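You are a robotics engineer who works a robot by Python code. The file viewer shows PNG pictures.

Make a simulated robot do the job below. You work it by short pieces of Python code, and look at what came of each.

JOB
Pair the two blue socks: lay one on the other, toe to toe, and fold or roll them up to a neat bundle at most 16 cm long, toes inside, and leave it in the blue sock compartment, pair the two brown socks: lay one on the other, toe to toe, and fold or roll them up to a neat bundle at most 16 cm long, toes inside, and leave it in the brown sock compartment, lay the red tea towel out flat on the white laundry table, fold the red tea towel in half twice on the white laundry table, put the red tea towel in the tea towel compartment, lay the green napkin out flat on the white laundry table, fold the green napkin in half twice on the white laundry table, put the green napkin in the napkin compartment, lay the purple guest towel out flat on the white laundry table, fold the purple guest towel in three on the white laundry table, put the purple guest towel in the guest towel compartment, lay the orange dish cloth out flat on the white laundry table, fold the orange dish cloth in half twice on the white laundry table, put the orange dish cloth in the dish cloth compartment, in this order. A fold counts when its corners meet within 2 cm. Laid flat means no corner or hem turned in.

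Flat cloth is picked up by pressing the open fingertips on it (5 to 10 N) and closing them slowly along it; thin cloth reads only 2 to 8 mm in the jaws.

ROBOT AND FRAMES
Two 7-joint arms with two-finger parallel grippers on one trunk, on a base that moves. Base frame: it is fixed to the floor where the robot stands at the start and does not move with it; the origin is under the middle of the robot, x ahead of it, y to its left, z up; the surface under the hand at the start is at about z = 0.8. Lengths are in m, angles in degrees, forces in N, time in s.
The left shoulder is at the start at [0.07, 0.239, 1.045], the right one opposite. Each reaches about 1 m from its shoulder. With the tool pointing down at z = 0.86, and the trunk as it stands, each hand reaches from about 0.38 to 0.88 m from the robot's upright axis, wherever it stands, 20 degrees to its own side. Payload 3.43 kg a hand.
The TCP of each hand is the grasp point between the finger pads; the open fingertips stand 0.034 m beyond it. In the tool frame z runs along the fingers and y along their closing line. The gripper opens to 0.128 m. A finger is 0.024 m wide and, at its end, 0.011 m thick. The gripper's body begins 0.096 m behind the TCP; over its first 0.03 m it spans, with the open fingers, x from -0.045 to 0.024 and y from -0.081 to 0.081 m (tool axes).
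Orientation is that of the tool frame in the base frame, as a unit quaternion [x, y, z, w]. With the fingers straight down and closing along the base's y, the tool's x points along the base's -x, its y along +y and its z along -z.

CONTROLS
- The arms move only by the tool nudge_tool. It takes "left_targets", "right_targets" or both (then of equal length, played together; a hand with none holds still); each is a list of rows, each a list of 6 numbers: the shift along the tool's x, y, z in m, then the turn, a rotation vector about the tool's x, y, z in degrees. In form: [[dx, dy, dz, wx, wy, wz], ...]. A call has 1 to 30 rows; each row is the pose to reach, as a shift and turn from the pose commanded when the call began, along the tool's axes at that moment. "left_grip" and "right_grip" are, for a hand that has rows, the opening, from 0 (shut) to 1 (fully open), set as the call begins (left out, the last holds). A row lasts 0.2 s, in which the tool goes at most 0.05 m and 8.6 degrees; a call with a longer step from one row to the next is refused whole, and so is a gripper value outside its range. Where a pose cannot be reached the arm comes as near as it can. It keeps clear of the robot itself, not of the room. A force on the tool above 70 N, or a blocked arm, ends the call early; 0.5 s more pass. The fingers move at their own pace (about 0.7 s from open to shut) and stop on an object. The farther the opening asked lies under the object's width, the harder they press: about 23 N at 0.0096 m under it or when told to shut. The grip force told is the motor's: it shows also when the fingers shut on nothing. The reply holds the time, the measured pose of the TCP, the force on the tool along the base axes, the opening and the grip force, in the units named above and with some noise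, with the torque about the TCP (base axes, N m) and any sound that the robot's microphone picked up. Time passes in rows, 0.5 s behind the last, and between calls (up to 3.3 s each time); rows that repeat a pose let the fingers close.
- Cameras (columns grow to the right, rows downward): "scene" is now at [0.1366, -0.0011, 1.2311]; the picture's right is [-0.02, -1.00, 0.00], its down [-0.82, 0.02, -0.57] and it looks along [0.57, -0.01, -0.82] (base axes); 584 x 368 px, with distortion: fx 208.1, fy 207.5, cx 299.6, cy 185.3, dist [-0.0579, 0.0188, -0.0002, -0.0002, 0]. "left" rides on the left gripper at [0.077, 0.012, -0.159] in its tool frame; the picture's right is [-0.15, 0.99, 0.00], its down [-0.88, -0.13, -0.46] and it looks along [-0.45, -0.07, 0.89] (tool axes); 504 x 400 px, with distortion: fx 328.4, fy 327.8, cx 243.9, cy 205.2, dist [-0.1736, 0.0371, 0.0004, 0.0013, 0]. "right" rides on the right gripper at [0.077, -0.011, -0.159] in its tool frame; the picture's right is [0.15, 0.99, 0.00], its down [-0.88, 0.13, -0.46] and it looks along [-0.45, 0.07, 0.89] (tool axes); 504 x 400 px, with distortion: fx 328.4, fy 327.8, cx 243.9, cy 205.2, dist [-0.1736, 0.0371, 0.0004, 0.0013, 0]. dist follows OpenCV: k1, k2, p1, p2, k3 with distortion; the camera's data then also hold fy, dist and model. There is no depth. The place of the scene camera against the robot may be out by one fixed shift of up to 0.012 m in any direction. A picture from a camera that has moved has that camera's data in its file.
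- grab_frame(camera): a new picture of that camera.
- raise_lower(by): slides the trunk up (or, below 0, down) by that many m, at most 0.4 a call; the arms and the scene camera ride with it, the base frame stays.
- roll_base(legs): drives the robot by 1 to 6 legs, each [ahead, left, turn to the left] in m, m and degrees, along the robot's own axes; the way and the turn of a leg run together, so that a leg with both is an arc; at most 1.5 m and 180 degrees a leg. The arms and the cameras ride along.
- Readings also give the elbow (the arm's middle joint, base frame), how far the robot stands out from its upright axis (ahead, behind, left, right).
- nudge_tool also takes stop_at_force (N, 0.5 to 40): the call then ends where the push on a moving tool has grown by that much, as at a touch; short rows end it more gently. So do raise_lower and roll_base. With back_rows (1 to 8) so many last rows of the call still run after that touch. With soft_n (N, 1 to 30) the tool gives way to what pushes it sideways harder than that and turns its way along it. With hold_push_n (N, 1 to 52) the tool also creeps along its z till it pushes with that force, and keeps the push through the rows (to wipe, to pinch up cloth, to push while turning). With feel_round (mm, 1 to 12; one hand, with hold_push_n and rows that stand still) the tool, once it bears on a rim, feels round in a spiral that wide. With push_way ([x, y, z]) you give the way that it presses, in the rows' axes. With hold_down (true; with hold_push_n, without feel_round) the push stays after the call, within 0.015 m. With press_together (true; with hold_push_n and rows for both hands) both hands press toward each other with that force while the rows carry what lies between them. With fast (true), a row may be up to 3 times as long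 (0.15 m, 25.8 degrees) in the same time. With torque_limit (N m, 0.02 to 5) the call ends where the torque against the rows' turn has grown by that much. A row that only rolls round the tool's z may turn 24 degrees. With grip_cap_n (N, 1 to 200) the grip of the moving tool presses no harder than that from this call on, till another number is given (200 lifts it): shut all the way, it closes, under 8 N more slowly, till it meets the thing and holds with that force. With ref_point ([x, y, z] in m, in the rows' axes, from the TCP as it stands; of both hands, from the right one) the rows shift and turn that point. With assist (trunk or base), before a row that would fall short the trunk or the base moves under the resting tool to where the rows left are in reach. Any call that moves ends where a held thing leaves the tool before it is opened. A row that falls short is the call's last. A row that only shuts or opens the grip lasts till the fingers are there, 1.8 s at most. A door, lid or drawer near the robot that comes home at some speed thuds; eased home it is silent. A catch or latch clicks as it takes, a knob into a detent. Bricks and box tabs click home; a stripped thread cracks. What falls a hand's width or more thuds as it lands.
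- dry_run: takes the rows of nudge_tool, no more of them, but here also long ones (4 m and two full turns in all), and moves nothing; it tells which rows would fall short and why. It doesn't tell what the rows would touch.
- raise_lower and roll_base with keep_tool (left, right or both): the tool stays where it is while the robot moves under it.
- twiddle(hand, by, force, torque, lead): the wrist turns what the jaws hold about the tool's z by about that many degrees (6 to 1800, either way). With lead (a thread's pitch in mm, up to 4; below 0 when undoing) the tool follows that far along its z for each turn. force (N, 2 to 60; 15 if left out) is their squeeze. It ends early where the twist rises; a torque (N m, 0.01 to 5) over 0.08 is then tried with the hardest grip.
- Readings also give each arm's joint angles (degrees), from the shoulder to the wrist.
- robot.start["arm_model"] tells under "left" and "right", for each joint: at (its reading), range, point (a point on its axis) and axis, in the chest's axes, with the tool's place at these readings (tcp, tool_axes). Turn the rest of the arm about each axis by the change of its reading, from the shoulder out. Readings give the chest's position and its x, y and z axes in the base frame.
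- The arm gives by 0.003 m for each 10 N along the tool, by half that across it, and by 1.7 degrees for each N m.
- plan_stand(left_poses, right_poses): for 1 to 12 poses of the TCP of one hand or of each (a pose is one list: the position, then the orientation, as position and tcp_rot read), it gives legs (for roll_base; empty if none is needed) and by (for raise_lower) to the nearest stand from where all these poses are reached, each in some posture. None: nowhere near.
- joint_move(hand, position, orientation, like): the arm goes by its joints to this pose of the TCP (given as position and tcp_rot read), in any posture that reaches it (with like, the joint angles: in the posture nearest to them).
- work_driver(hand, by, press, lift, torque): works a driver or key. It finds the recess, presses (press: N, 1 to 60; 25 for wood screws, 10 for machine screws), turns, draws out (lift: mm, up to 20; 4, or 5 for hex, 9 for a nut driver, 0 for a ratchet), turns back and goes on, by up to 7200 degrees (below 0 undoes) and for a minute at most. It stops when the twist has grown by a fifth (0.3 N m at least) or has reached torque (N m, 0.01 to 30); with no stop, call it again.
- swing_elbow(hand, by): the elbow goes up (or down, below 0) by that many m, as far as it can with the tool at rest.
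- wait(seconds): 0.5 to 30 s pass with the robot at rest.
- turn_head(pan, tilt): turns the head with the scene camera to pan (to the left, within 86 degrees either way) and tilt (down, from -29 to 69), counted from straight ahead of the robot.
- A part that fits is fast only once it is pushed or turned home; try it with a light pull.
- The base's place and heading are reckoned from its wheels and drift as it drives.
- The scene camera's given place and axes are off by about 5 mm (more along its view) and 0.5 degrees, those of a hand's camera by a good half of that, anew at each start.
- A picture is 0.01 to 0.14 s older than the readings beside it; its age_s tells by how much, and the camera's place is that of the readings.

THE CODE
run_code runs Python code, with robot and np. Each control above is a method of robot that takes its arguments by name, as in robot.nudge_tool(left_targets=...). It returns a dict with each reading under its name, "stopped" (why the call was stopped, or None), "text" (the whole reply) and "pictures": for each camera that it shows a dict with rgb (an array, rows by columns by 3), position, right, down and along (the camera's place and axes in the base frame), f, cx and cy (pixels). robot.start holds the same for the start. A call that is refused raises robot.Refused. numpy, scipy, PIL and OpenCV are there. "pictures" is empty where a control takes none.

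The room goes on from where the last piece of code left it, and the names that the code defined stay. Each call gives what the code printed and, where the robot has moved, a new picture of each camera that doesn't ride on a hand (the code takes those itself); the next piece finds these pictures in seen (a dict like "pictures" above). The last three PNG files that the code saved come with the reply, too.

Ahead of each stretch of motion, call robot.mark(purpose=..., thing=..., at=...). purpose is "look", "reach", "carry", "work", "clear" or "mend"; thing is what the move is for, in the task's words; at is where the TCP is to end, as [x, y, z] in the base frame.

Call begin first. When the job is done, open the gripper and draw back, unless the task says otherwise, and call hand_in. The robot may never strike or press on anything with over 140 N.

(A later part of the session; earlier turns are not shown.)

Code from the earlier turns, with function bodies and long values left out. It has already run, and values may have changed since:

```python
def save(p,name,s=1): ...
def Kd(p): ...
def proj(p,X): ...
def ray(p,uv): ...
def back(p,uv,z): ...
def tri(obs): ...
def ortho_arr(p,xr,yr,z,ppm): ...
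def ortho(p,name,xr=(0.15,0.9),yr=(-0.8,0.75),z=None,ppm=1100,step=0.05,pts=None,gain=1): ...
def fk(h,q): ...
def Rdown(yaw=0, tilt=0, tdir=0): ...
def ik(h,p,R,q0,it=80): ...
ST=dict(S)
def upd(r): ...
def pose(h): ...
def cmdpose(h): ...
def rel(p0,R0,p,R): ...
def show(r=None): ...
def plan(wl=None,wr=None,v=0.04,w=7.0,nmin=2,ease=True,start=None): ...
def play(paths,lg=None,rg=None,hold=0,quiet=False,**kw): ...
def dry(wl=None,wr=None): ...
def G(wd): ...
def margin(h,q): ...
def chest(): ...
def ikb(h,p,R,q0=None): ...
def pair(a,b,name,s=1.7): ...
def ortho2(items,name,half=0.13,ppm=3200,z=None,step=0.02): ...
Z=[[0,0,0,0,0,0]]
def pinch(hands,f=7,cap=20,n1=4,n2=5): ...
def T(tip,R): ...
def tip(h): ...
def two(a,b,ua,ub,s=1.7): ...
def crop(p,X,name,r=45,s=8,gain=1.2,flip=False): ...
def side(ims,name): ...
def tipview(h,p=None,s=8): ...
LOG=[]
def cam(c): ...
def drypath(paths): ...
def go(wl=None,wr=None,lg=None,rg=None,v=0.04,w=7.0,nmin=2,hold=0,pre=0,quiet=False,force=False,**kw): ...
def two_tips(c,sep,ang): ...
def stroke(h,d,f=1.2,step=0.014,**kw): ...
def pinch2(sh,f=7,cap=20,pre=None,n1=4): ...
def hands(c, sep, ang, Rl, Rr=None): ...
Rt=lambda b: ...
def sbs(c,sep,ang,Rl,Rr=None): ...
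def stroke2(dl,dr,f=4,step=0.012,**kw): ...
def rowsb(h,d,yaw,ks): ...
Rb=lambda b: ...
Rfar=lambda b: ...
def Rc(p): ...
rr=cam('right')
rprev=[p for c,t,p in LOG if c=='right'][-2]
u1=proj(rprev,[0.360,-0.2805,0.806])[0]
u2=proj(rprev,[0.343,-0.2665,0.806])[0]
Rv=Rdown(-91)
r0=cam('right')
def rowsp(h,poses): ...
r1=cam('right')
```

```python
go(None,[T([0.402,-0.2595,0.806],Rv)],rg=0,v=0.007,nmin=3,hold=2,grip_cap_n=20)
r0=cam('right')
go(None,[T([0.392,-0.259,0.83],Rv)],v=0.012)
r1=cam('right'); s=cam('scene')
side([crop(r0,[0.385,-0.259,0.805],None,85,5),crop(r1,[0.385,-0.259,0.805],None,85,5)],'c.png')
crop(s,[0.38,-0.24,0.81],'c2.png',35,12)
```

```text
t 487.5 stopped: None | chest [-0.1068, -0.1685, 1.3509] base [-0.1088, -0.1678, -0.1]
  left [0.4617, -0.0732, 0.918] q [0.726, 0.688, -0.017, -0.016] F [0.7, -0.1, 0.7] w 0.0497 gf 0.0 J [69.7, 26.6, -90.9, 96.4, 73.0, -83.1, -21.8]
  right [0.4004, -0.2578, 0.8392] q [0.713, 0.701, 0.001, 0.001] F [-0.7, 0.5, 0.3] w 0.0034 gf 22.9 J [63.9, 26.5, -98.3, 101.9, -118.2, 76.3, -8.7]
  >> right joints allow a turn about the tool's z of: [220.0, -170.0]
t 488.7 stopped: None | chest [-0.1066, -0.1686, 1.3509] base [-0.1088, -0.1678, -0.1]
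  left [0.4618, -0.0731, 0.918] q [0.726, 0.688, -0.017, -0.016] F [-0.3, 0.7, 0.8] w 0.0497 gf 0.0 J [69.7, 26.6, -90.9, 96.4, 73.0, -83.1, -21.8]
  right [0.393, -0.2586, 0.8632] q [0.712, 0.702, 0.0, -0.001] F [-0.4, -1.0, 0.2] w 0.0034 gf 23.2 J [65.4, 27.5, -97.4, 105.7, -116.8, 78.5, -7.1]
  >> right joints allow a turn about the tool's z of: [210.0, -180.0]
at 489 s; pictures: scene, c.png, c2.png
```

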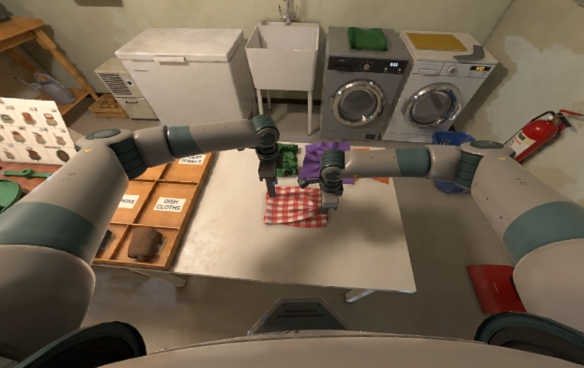

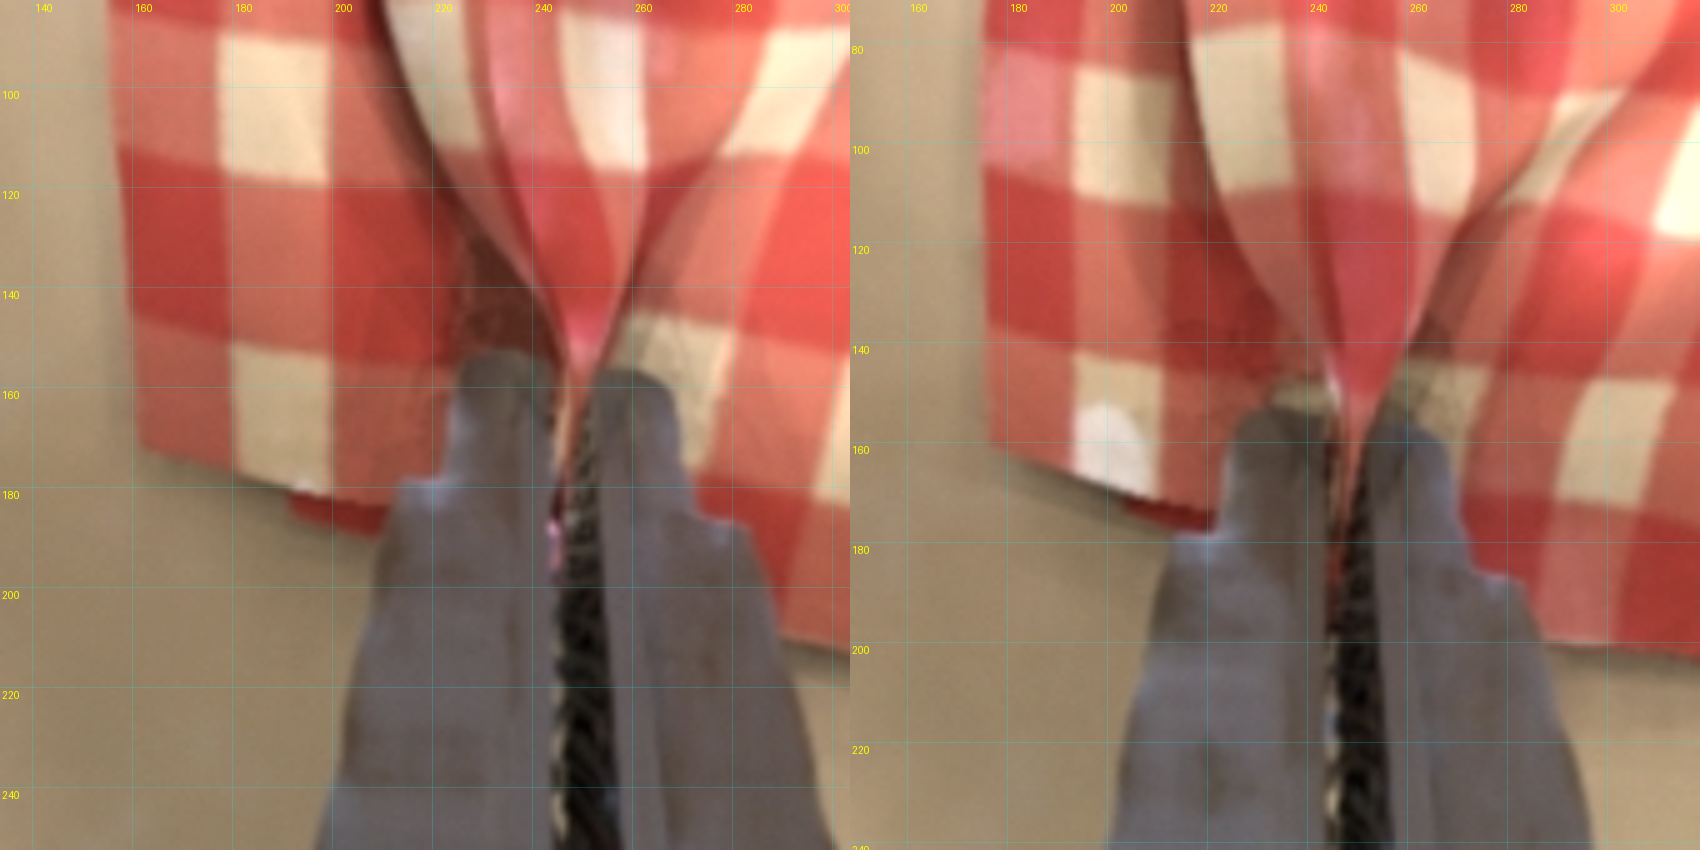

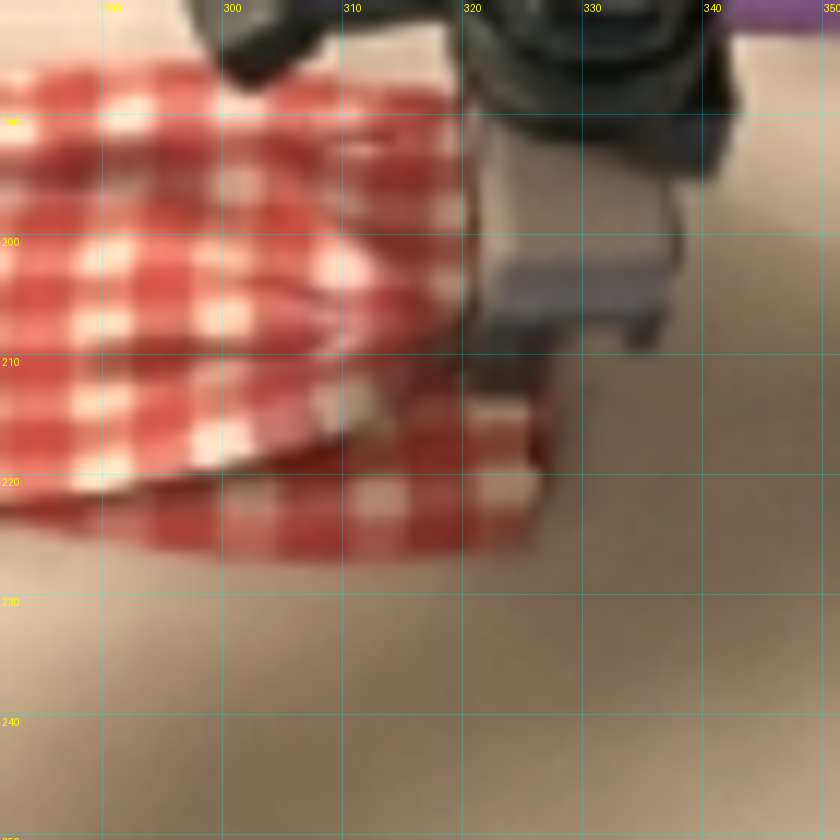

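```python
robot.mark(purpose='mend',thing='red tea towel',at=[0.373,-0.257,0.843])
go(None,[T([0.379,-0.2575,0.826],Rv),T([0.3735,-0.257,0.809],Rv)],v=0.01)
r0=cam('right')
ortho2([(r0,(0.39,-0.24))],'o2.png',z=0.806,half=0.09,ppm=5000,step=0.01)
```

```text
t 490.0 stopped: None | chest [-0.1067, -0.1686, 1.3509] base [-0.1088, -0.1678, -0.1]
  left [0.4617, -0.0732, 0.918] q [0.726, 0.688, -0.017, -0.016] F [-1.5, 1.2, 0.6] w 0.0497 gf 0.0 J [69.7, 26.6, -90.9, 96.4, 73.0, -83.1, -21.8]
  right [0.3733, -0.2578, 0.844] q [0.712, 0.702, -0.001, -0.001] F [0.4, 1.4, 0.0] w 0.0034 gf 23.0 J [63.2, 27.6, -98.5, 106.8, -119.6, 77.9, -5.1]
  >> right joints allow a turn about the tool's z of: [210.0, -180.0]
at 490 s; pictures: scene, o2.png
```

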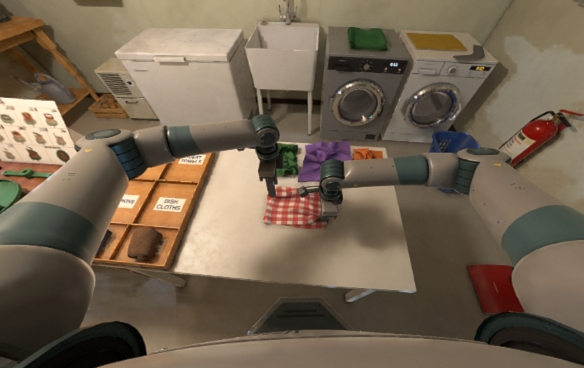

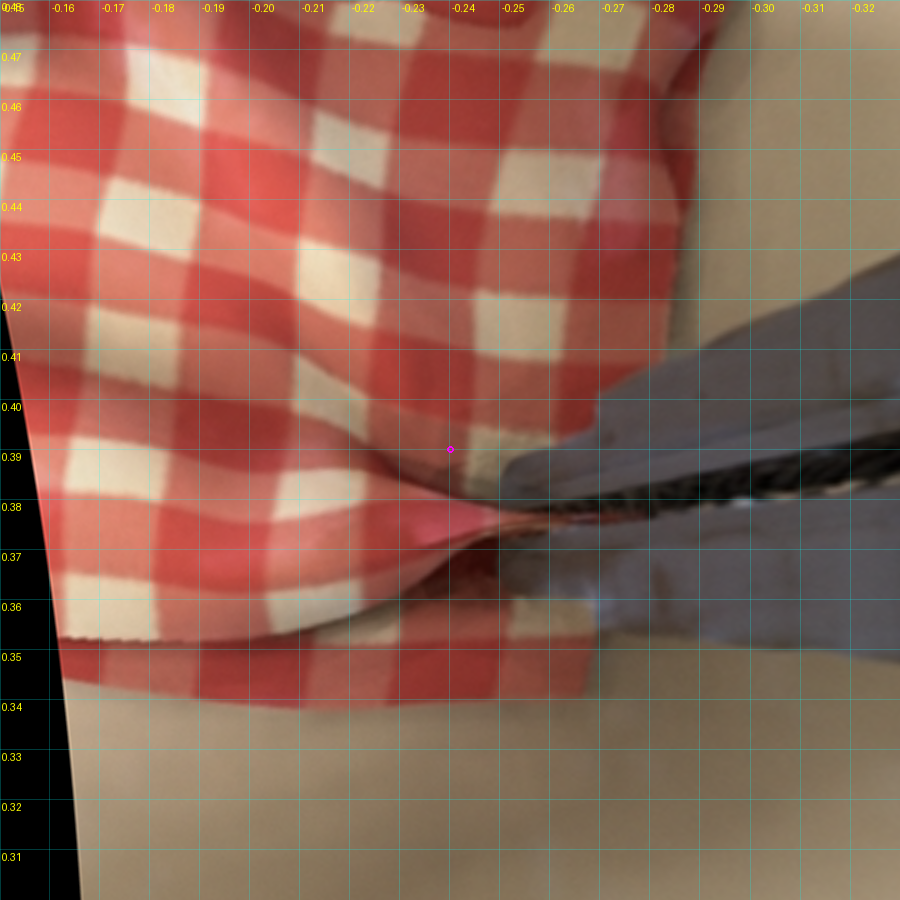

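```python
robot.mark(purpose='clear',thing='red tea towel',at=[0.36,-0.257,0.875])
go(None,[T([0.356,-0.257,0.813],Rv),T([0.356,-0.257,0.84],Rv)],rg=G(0.04),v=0.012)
r0=cam('right'); s=cam('scene')
ortho2([(r0,(0.39,-0.24))],'o2.png',z=0.806,half=0.09,ppm=5000,step=0.01)
ortho(s,'o.png',(0.2,0.6),(-0.35,0.05),0.806,2400,0.05)
```

```text
t 491.6 stopped: None | chest [-0.1069, -0.1686, 1.3509] base [-0.1088, -0.1678, -0.1]
  left [0.4617, -0.0732, 0.9181] q [0.726, 0.688, -0.017, -0.016] F [0.0, -0.1, 0.1] w 0.0497 gf 0.1 J [69.7, 26.6, -90.9, 96.4, 73.0, -83.1, -21.9]
  right [0.3548, -0.2574, 0.8735] q [0.716, 0.698, 0.003, 0.001] F [0.0, 0.8, -0.1] w 0.0404 gf 0.0 J [64.5, 28.7, -97.6, 112.9, -119.3, 81.2, -0.7]
  >> right joints allow a turn about the tool's z of: [200.0, -190.0]
at 492 s; pictures: scene, o2.png, o.png
```

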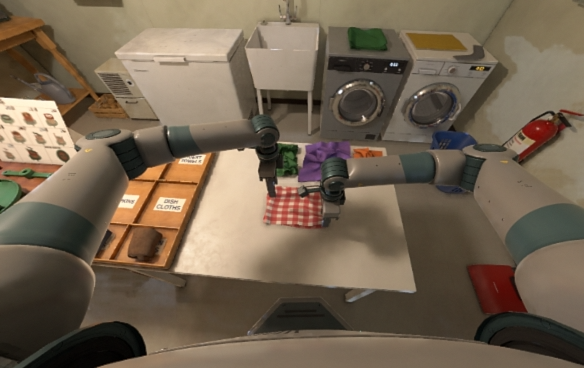

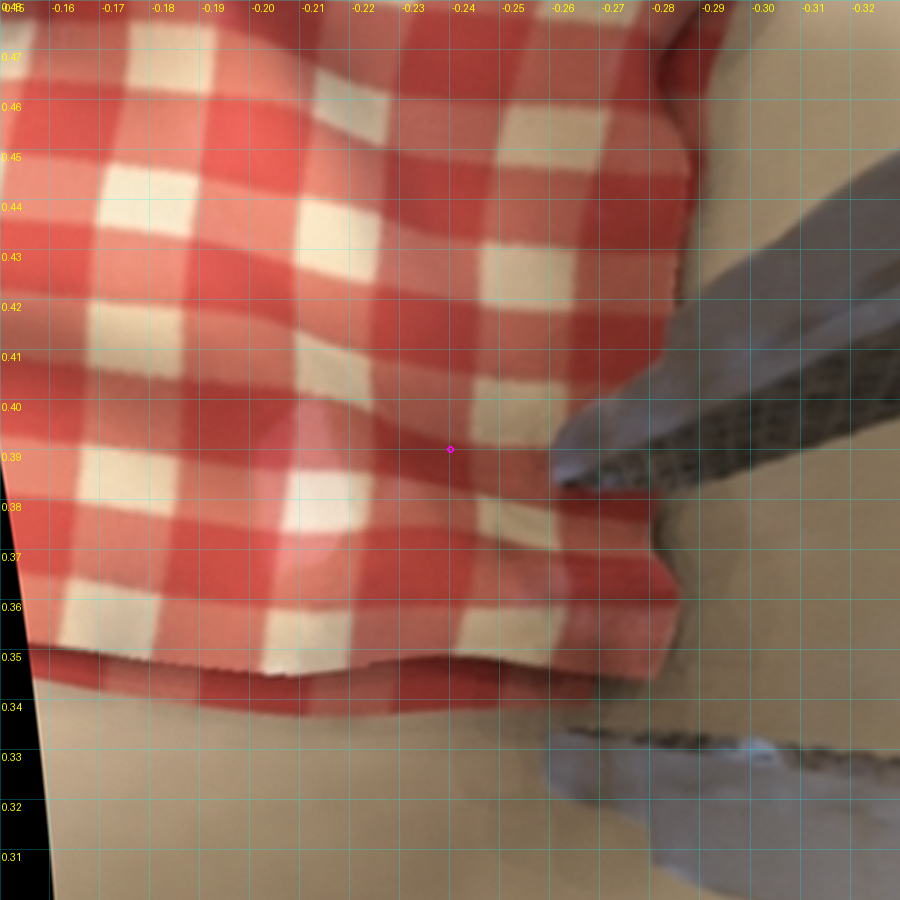

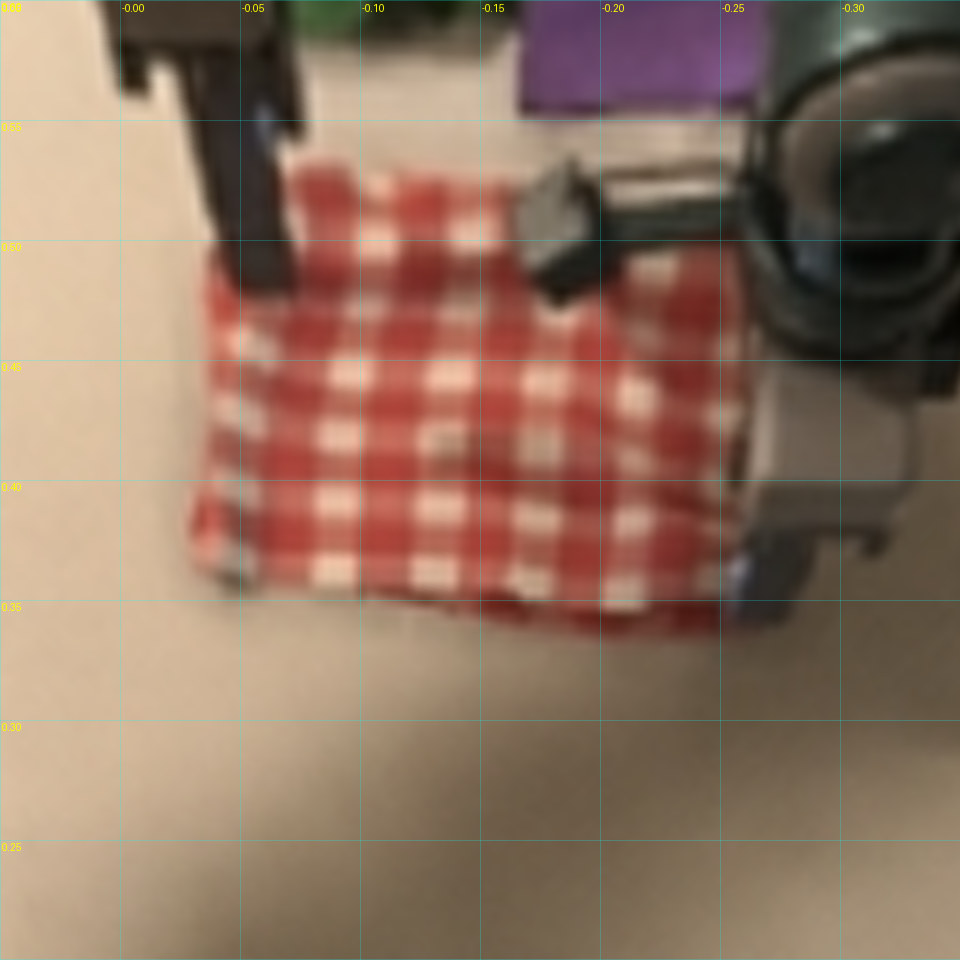

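```python
robot.mark(purpose='mend',thing='red tea towel',at=[0.366,-0.252,0.843])
go(None,[T([0.366,-0.258,0.825],Rv),T([0.366,-0.258,0.8055],Rv)],rg=G(0.052),v=0.015,quiet=True)
go(None,[T([0.387,-0.2585,0.806],Rv)],rg=0,v=0.007,nmin=4,hold=2,grip_cap_n=20)
r0=cam('right')
go(None,[T([0.375,-0.255,0.822],Rv),T([0.362,-0.251,0.809],Rv)],v=0.01)
r1=cam('right')
ortho2([(r0,(0.39,-0.24)),(r1,(0.39,-0.24))],'o2.png',z=0.806,half=0.09,ppm=4600,step=0.01)
```

```text
t 494.3 stopped: None | chest [-0.1068, -0.1685, 1.3509] base [-0.1088, -0.1678, -0.1]
  left [0.4617, -0.0732, 0.9181] q [0.726, 0.688, -0.017, -0.016] F [0.2, 0.1, 0.2] w 0.0497 gf 0.0 J [69.7, 26.6, -90.9, 96.4, 73.0, -83.1, -21.8]
  right [0.3879, -0.2588, 0.8399] q [0.713, 0.701, -0.001, -0.001] F [-0.2, 0.5, 0.4] w 0.0035 gf 22.3 J [63.6, 27.0, -98.6, 104.0, -118.5, 76.8, -7.2]
  >> right joints allow a turn about the tool's z of: [220.0, -180.0]
t 495.8 stopped: None | chest [-0.1067, -0.1685, 1.3509] base [-0.1088, -0.1678, -0.1]
  left [0.4617, -0.0731, 0.918] q [0.726, 0.688, -0.017, -0.016] F [1.0, 0.0, 0.5] w 0.0497 gf 0.0 J [69.7, 26.6, -90.9, 96.4, 73.0, -83.1, -21.8]
  right [0.3618, -0.2515, 0.8433] q [0.713, 0.701, -0.001, -0.001] F [0.4, -0.5, 0.6] w 0.0035 gf 21.8 J [62.8, 26.9, -99.0, 107.9, -120.3, 78.4, -3.1]
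  >> right joints allow a turn about the tool's z of: [210.0, -190.0]
at 496 s; pictures: scene, o2.png
```

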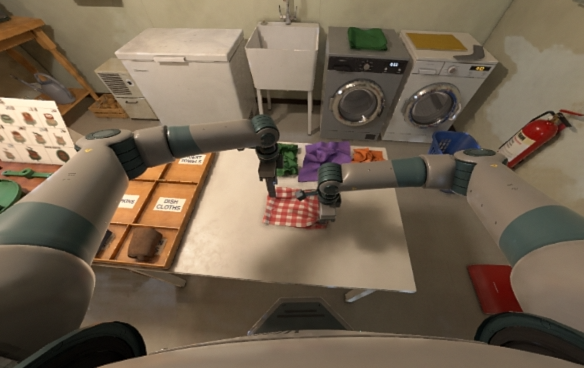

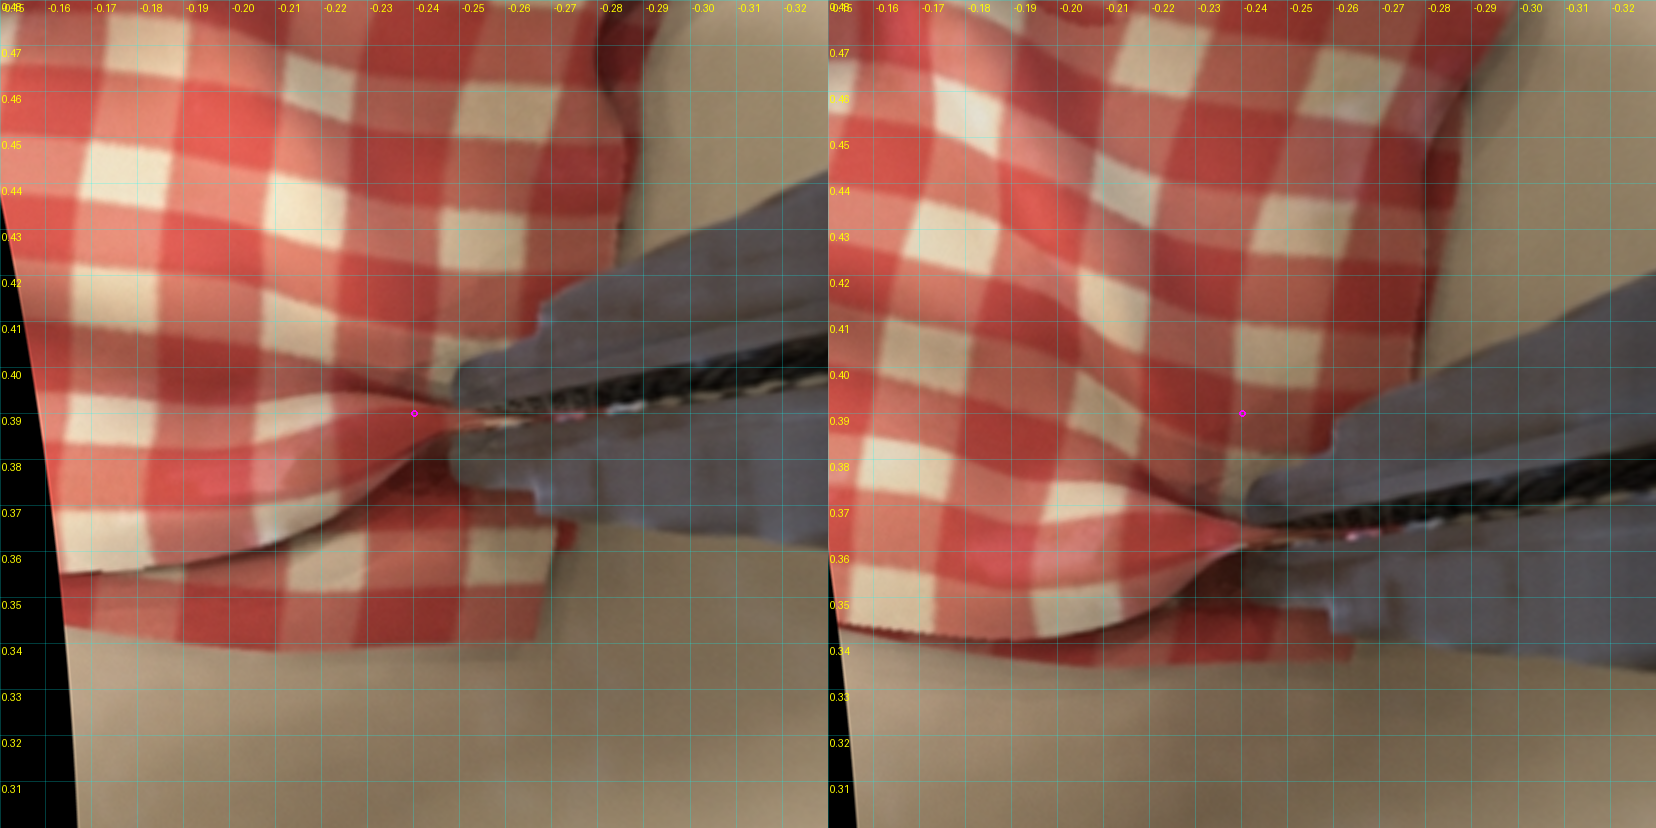

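```python
robot.mark(purpose='clear',thing='red tea towel',at=[0.345,-0.251,0.875])
go(None,[T([0.344,-0.251,0.813],Rv),T([0.346,-0.251,0.845],Rv)],rg=G(0.04),v=0.012,quiet=True)
r0=cam('right')
robot.mark(purpose='reach',thing='red tea towel',at=[0.475,-0.248,0.885])
Rp=Rdown(-95,3,175)
go([T([0.485,-0.078,0.865],Rp),T([0.492,-0.08,0.855],Rp)],[T([0.42,-0.25,0.87],Rp),T([0.472,-0.25,0.855],Rp)],lg=G(0.08),rg=G(0.08),v=0.03,quiet=True)
s=cam('scene'); l=cam('left'); rr=cam('right')
ortho2([(r0,(0.39,-0.24))],'o1.png',z=0.806,half=0.09,ppm=4600,step=0.01)
ortho2([(l,(0.43,-0.1)),(rr,(0.43,-0.22))],'o2.png',z=0.812,half=0.13,ppm=3200)
```

```text
at 499 s; pictures: scene, o1.png, o2.png
```

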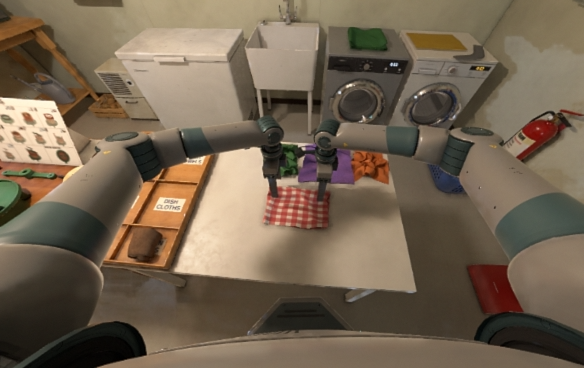

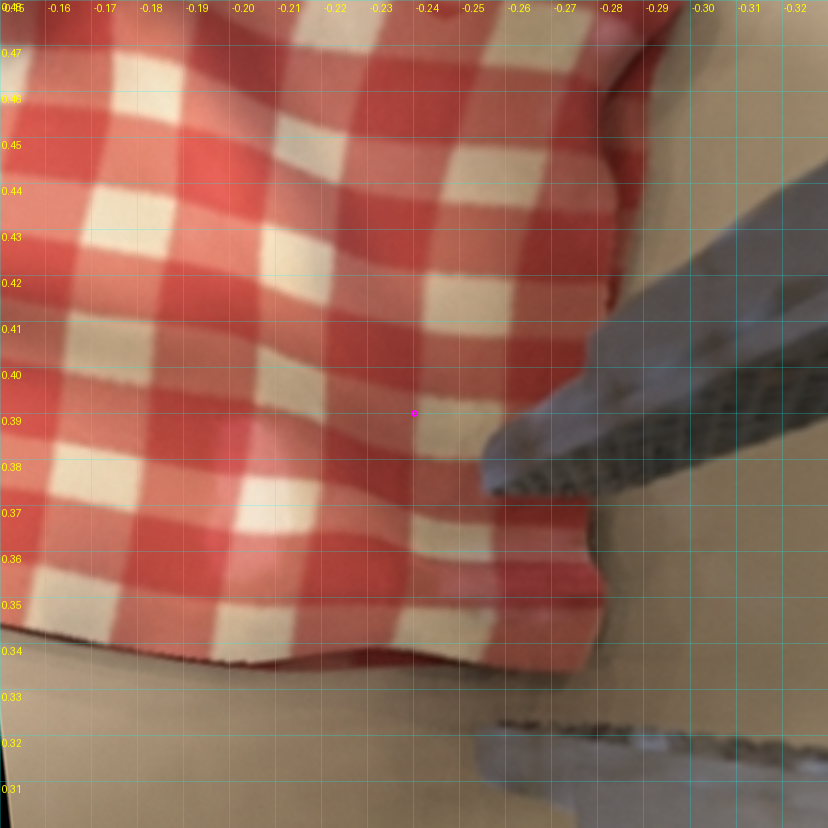

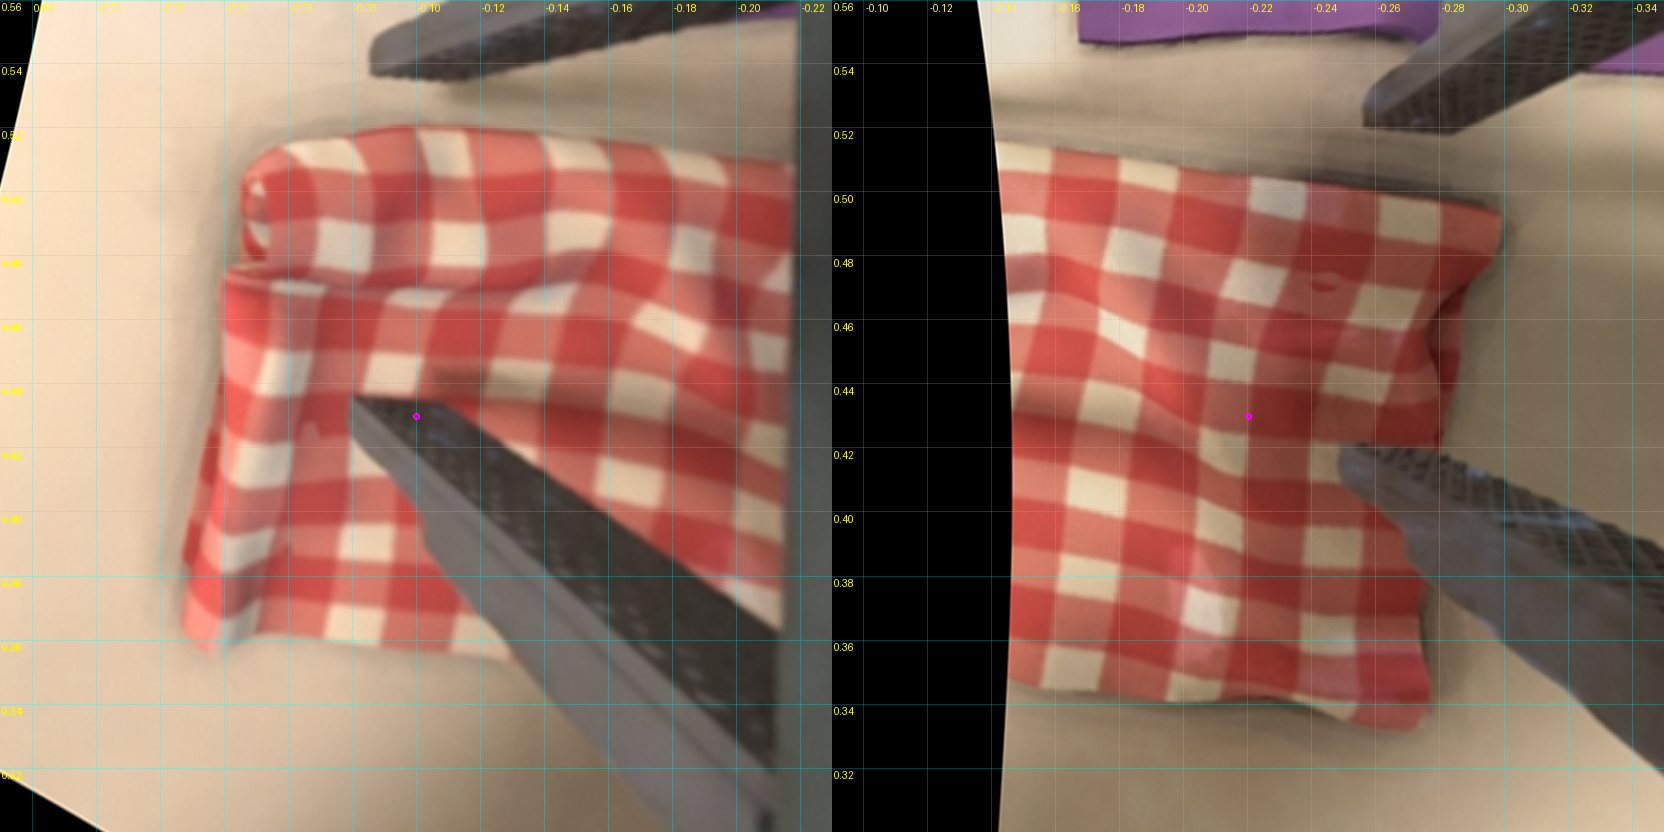

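```python
Rp=Rdown(-96,2.5,174)
go([T([0.484,-0.08,0.83],Rp),T([0.483,-0.08,0.807],Rp)],[T([0.466,-0.25,0.83],Rp),T([0.465,-0.25,0.807],Rp)],v=0.02,quiet=True)
robot.mark(purpose='mend',thing='red tea towel',at=[0.465,-0.25,0.836])
r=upd(robot.nudge_tool(left_targets=Z*3,right_targets=Z*3,hold_push_n=7)); show(r); print(ST['left_torque'],ST['right_torque'])
r=upd(robot.nudge_tool(left_targets=Z*7,right_targets=Z*7,left_grip=0,right_grip=0,hold_push_n=6,grip_cap_n=20)); show(r)
l0=cam('left'); r0=cam('right')
pair(l0,r0,'lr0.png')
ortho2([(l0,(0.43,-0.1)),(r0,(0.43,-0.22))],'o2.png',z=0.807,half=0.13,ppm=3200)
```

```text
t 501.5 stopped: None | chest [-0.1071, -0.1694, 1.3525] base [-0.1088, -0.1678, -0.1]
  left [0.4854, -0.0788, 0.8362] q [0.743, 0.668, -0.014, -0.016] F [-1.0, 0.9, 5.7] w 0.0795 gf 0.0 J [64.5, 21.9, -93.6, 83.0, 69.4, -75.8, -31.5]
  right [0.4679, -0.25, 0.8369] q [0.743, 0.669, -0.015, -0.016] F [2.2, -0.7, 8.7] w 0.0806 gf 0.1 J [64.7, 21.7, -95.0, 85.9, -110.9, 75.3, -16.5]
  >> left joints allow a turn about the tool's z of: [140.0, -250.0] / right joints allow a turn about the tool's z of: [220.0, -160.0]
[0.03, -0.02, 0.04] [-0.06, 0.14, 0.04]
t 505.1 stopped: None | chest [-0.107, -0.1694, 1.3523] base [-0.1088, -0.1678, -0.1]
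  left [0.4853, -0.0796, 0.8378] q [0.742, 0.67, -0.013, -0.014] F [-1.5, -0.5, 5.6] w 0.0156 gf 18.4 J [64.5, 22.0, -93.5, 83.2, 69.2, -75.9, -31.2]
  right [0.4682, -0.2495, 0.8391] q [0.742, 0.67, -0.013, -0.014] F [1.7, 0.7, 5.8] w 0.0143 gf 15.5 J [64.9, 21.8, -94.9, 86.3, -111.1, 75.4, -16.2]
  >> left joints allow a turn about the tool's z of: [140.0, -250.0] / right joints allow a turn about the tool's z of: [220.0, -160.0]
at 505 s; pictures: scene, lr0.png, o2.png
```

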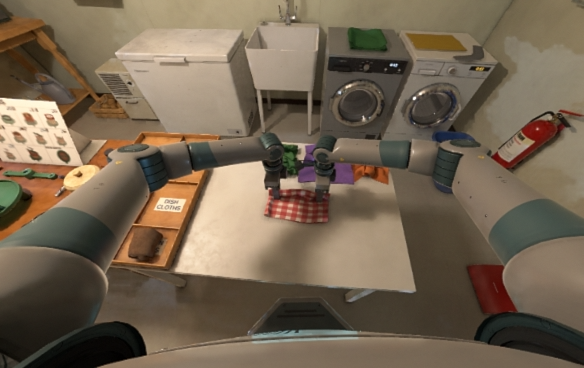

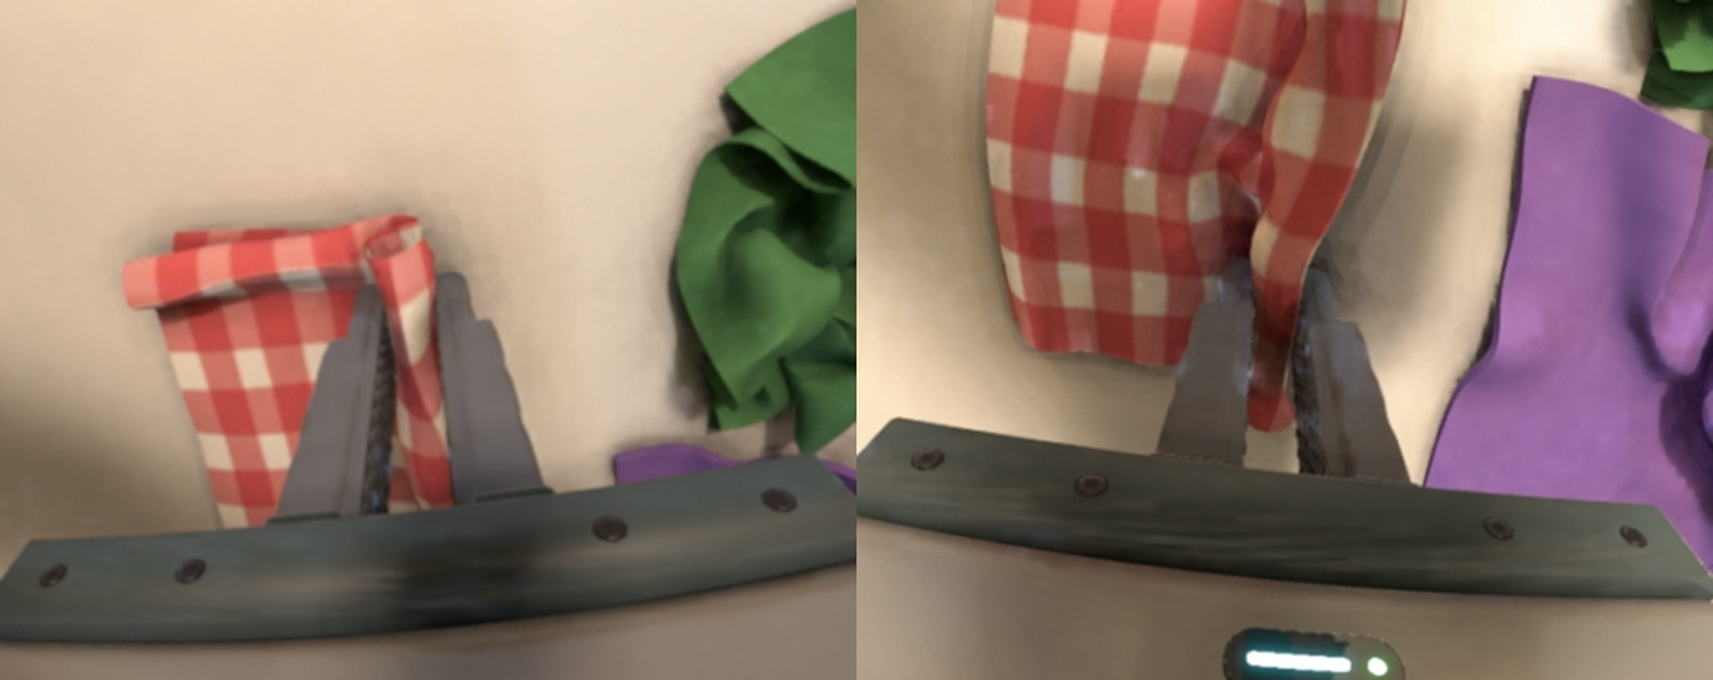

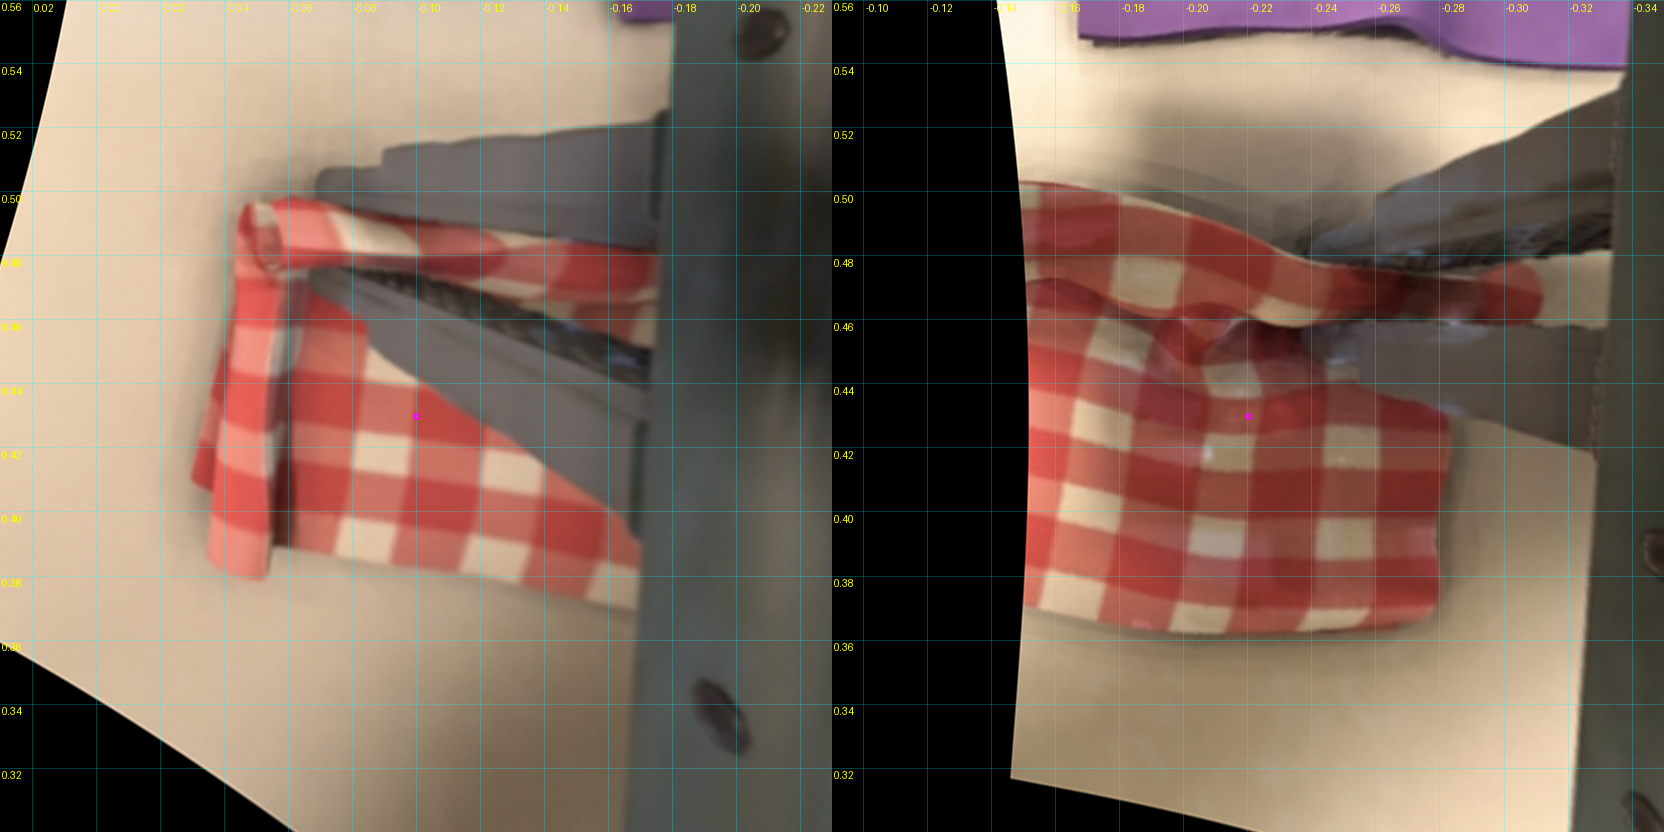

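```python
r=upd(robot.nudge_tool(left_targets=Z*3,right_targets=Z*3,left_grip=0,right_grip=0,hold_push_n=2,grip_cap_n=24)); show(r)
robot.mark(purpose='mend',thing='red tea towel',at=[0.33,-0.25,0.845])
Rn=lambda b:Rdown(-95,b,-5)
W=[sbs([0.474,-0.165,0.87],0.171,-5.5,Rdown(-95.5,1,174)),sbs([0.49,-0.166,0.935],0.171,-5,Rn(0)),sbs([0.515,-0.168,0.945],0.171,-4,Rn(3))]
go([w[0] for w in W],[w[1] for w in W],v=0.025)
s=cam('scene'); l=cam('left'); rr=cam('right')
pair(l,rr,'lr.png'); crop(s,[0.5,-0.16,0.87],'c.png',50,8)
W=[sbs([0.48,-0.166,0.918],0.171,-4,Rn(14)),sbs([0.425,-0.162,0.888],0.171,-4,Rn(28)),sbs([0.385,-0.16,0.848],0.171,-4,Rn(38)),sbs([0.36,-0.158,0.82],0.171,-4,Rn(42))]
print(drypath(plan([w[0] for w in W],[w[1] for w in W],0.022)))
```

```text
t 505.9 stopped: None | chest [-0.106, -0.1692, 1.3526] base [-0.1088, -0.1678, -0.1]
  left [0.4855, -0.0799, 0.838] q [0.742, 0.67, -0.013, -0.014] F [-0.7, -0.2, 3.2] w 0.0156 gf 18.6 J [64.5, 22.0, -93.5, 83.3, 69.1, -76.0, -31.0]
  right [0.4692, -0.2503, 0.8403] q [0.742, 0.67, -0.013, -0.014] F [1.5, 0.6, 3.4] w 0.0143 gf 15.1 J [65.0, 21.9, -94.9, 86.6, -111.1, 75.6, -16.0]
  >> left joints allow a turn about the tool's z of: [140.0, -250.0] / right joints allow a turn about the tool's z of: [220.0, -160.0]
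t 508.1 stopped: None | chest [-0.1055, -0.1691, 1.3524] base [-0.1088, -0.1678, -0.1]
  left [0.52, -0.0817, 0.9798] q [0.739, 0.673, 0.017, 0.016] F [0.1, -0.2, -0.3] w 0.0151 gf 16.9 J [75.4, 24.7, -88.8, 92.3, 73.9, -84.6, -26.9]
  right [0.5061, -0.2531, 0.9776] q [0.737, 0.675, 0.016, 0.022] F [-0.9, 0.3, -0.5] w 0.0126 gf 21.4 J [76.0, 24.3, -90.3, 94.9, -106.6, 84.5, -13.7]
  >> left joints allow a turn about the tool's z of: [140.0, -220.0] / right joints allow a turn about the tool's z of: [200.0, -160.0]
True
at 510 s; pictures: scene, lr.png, c.png
```

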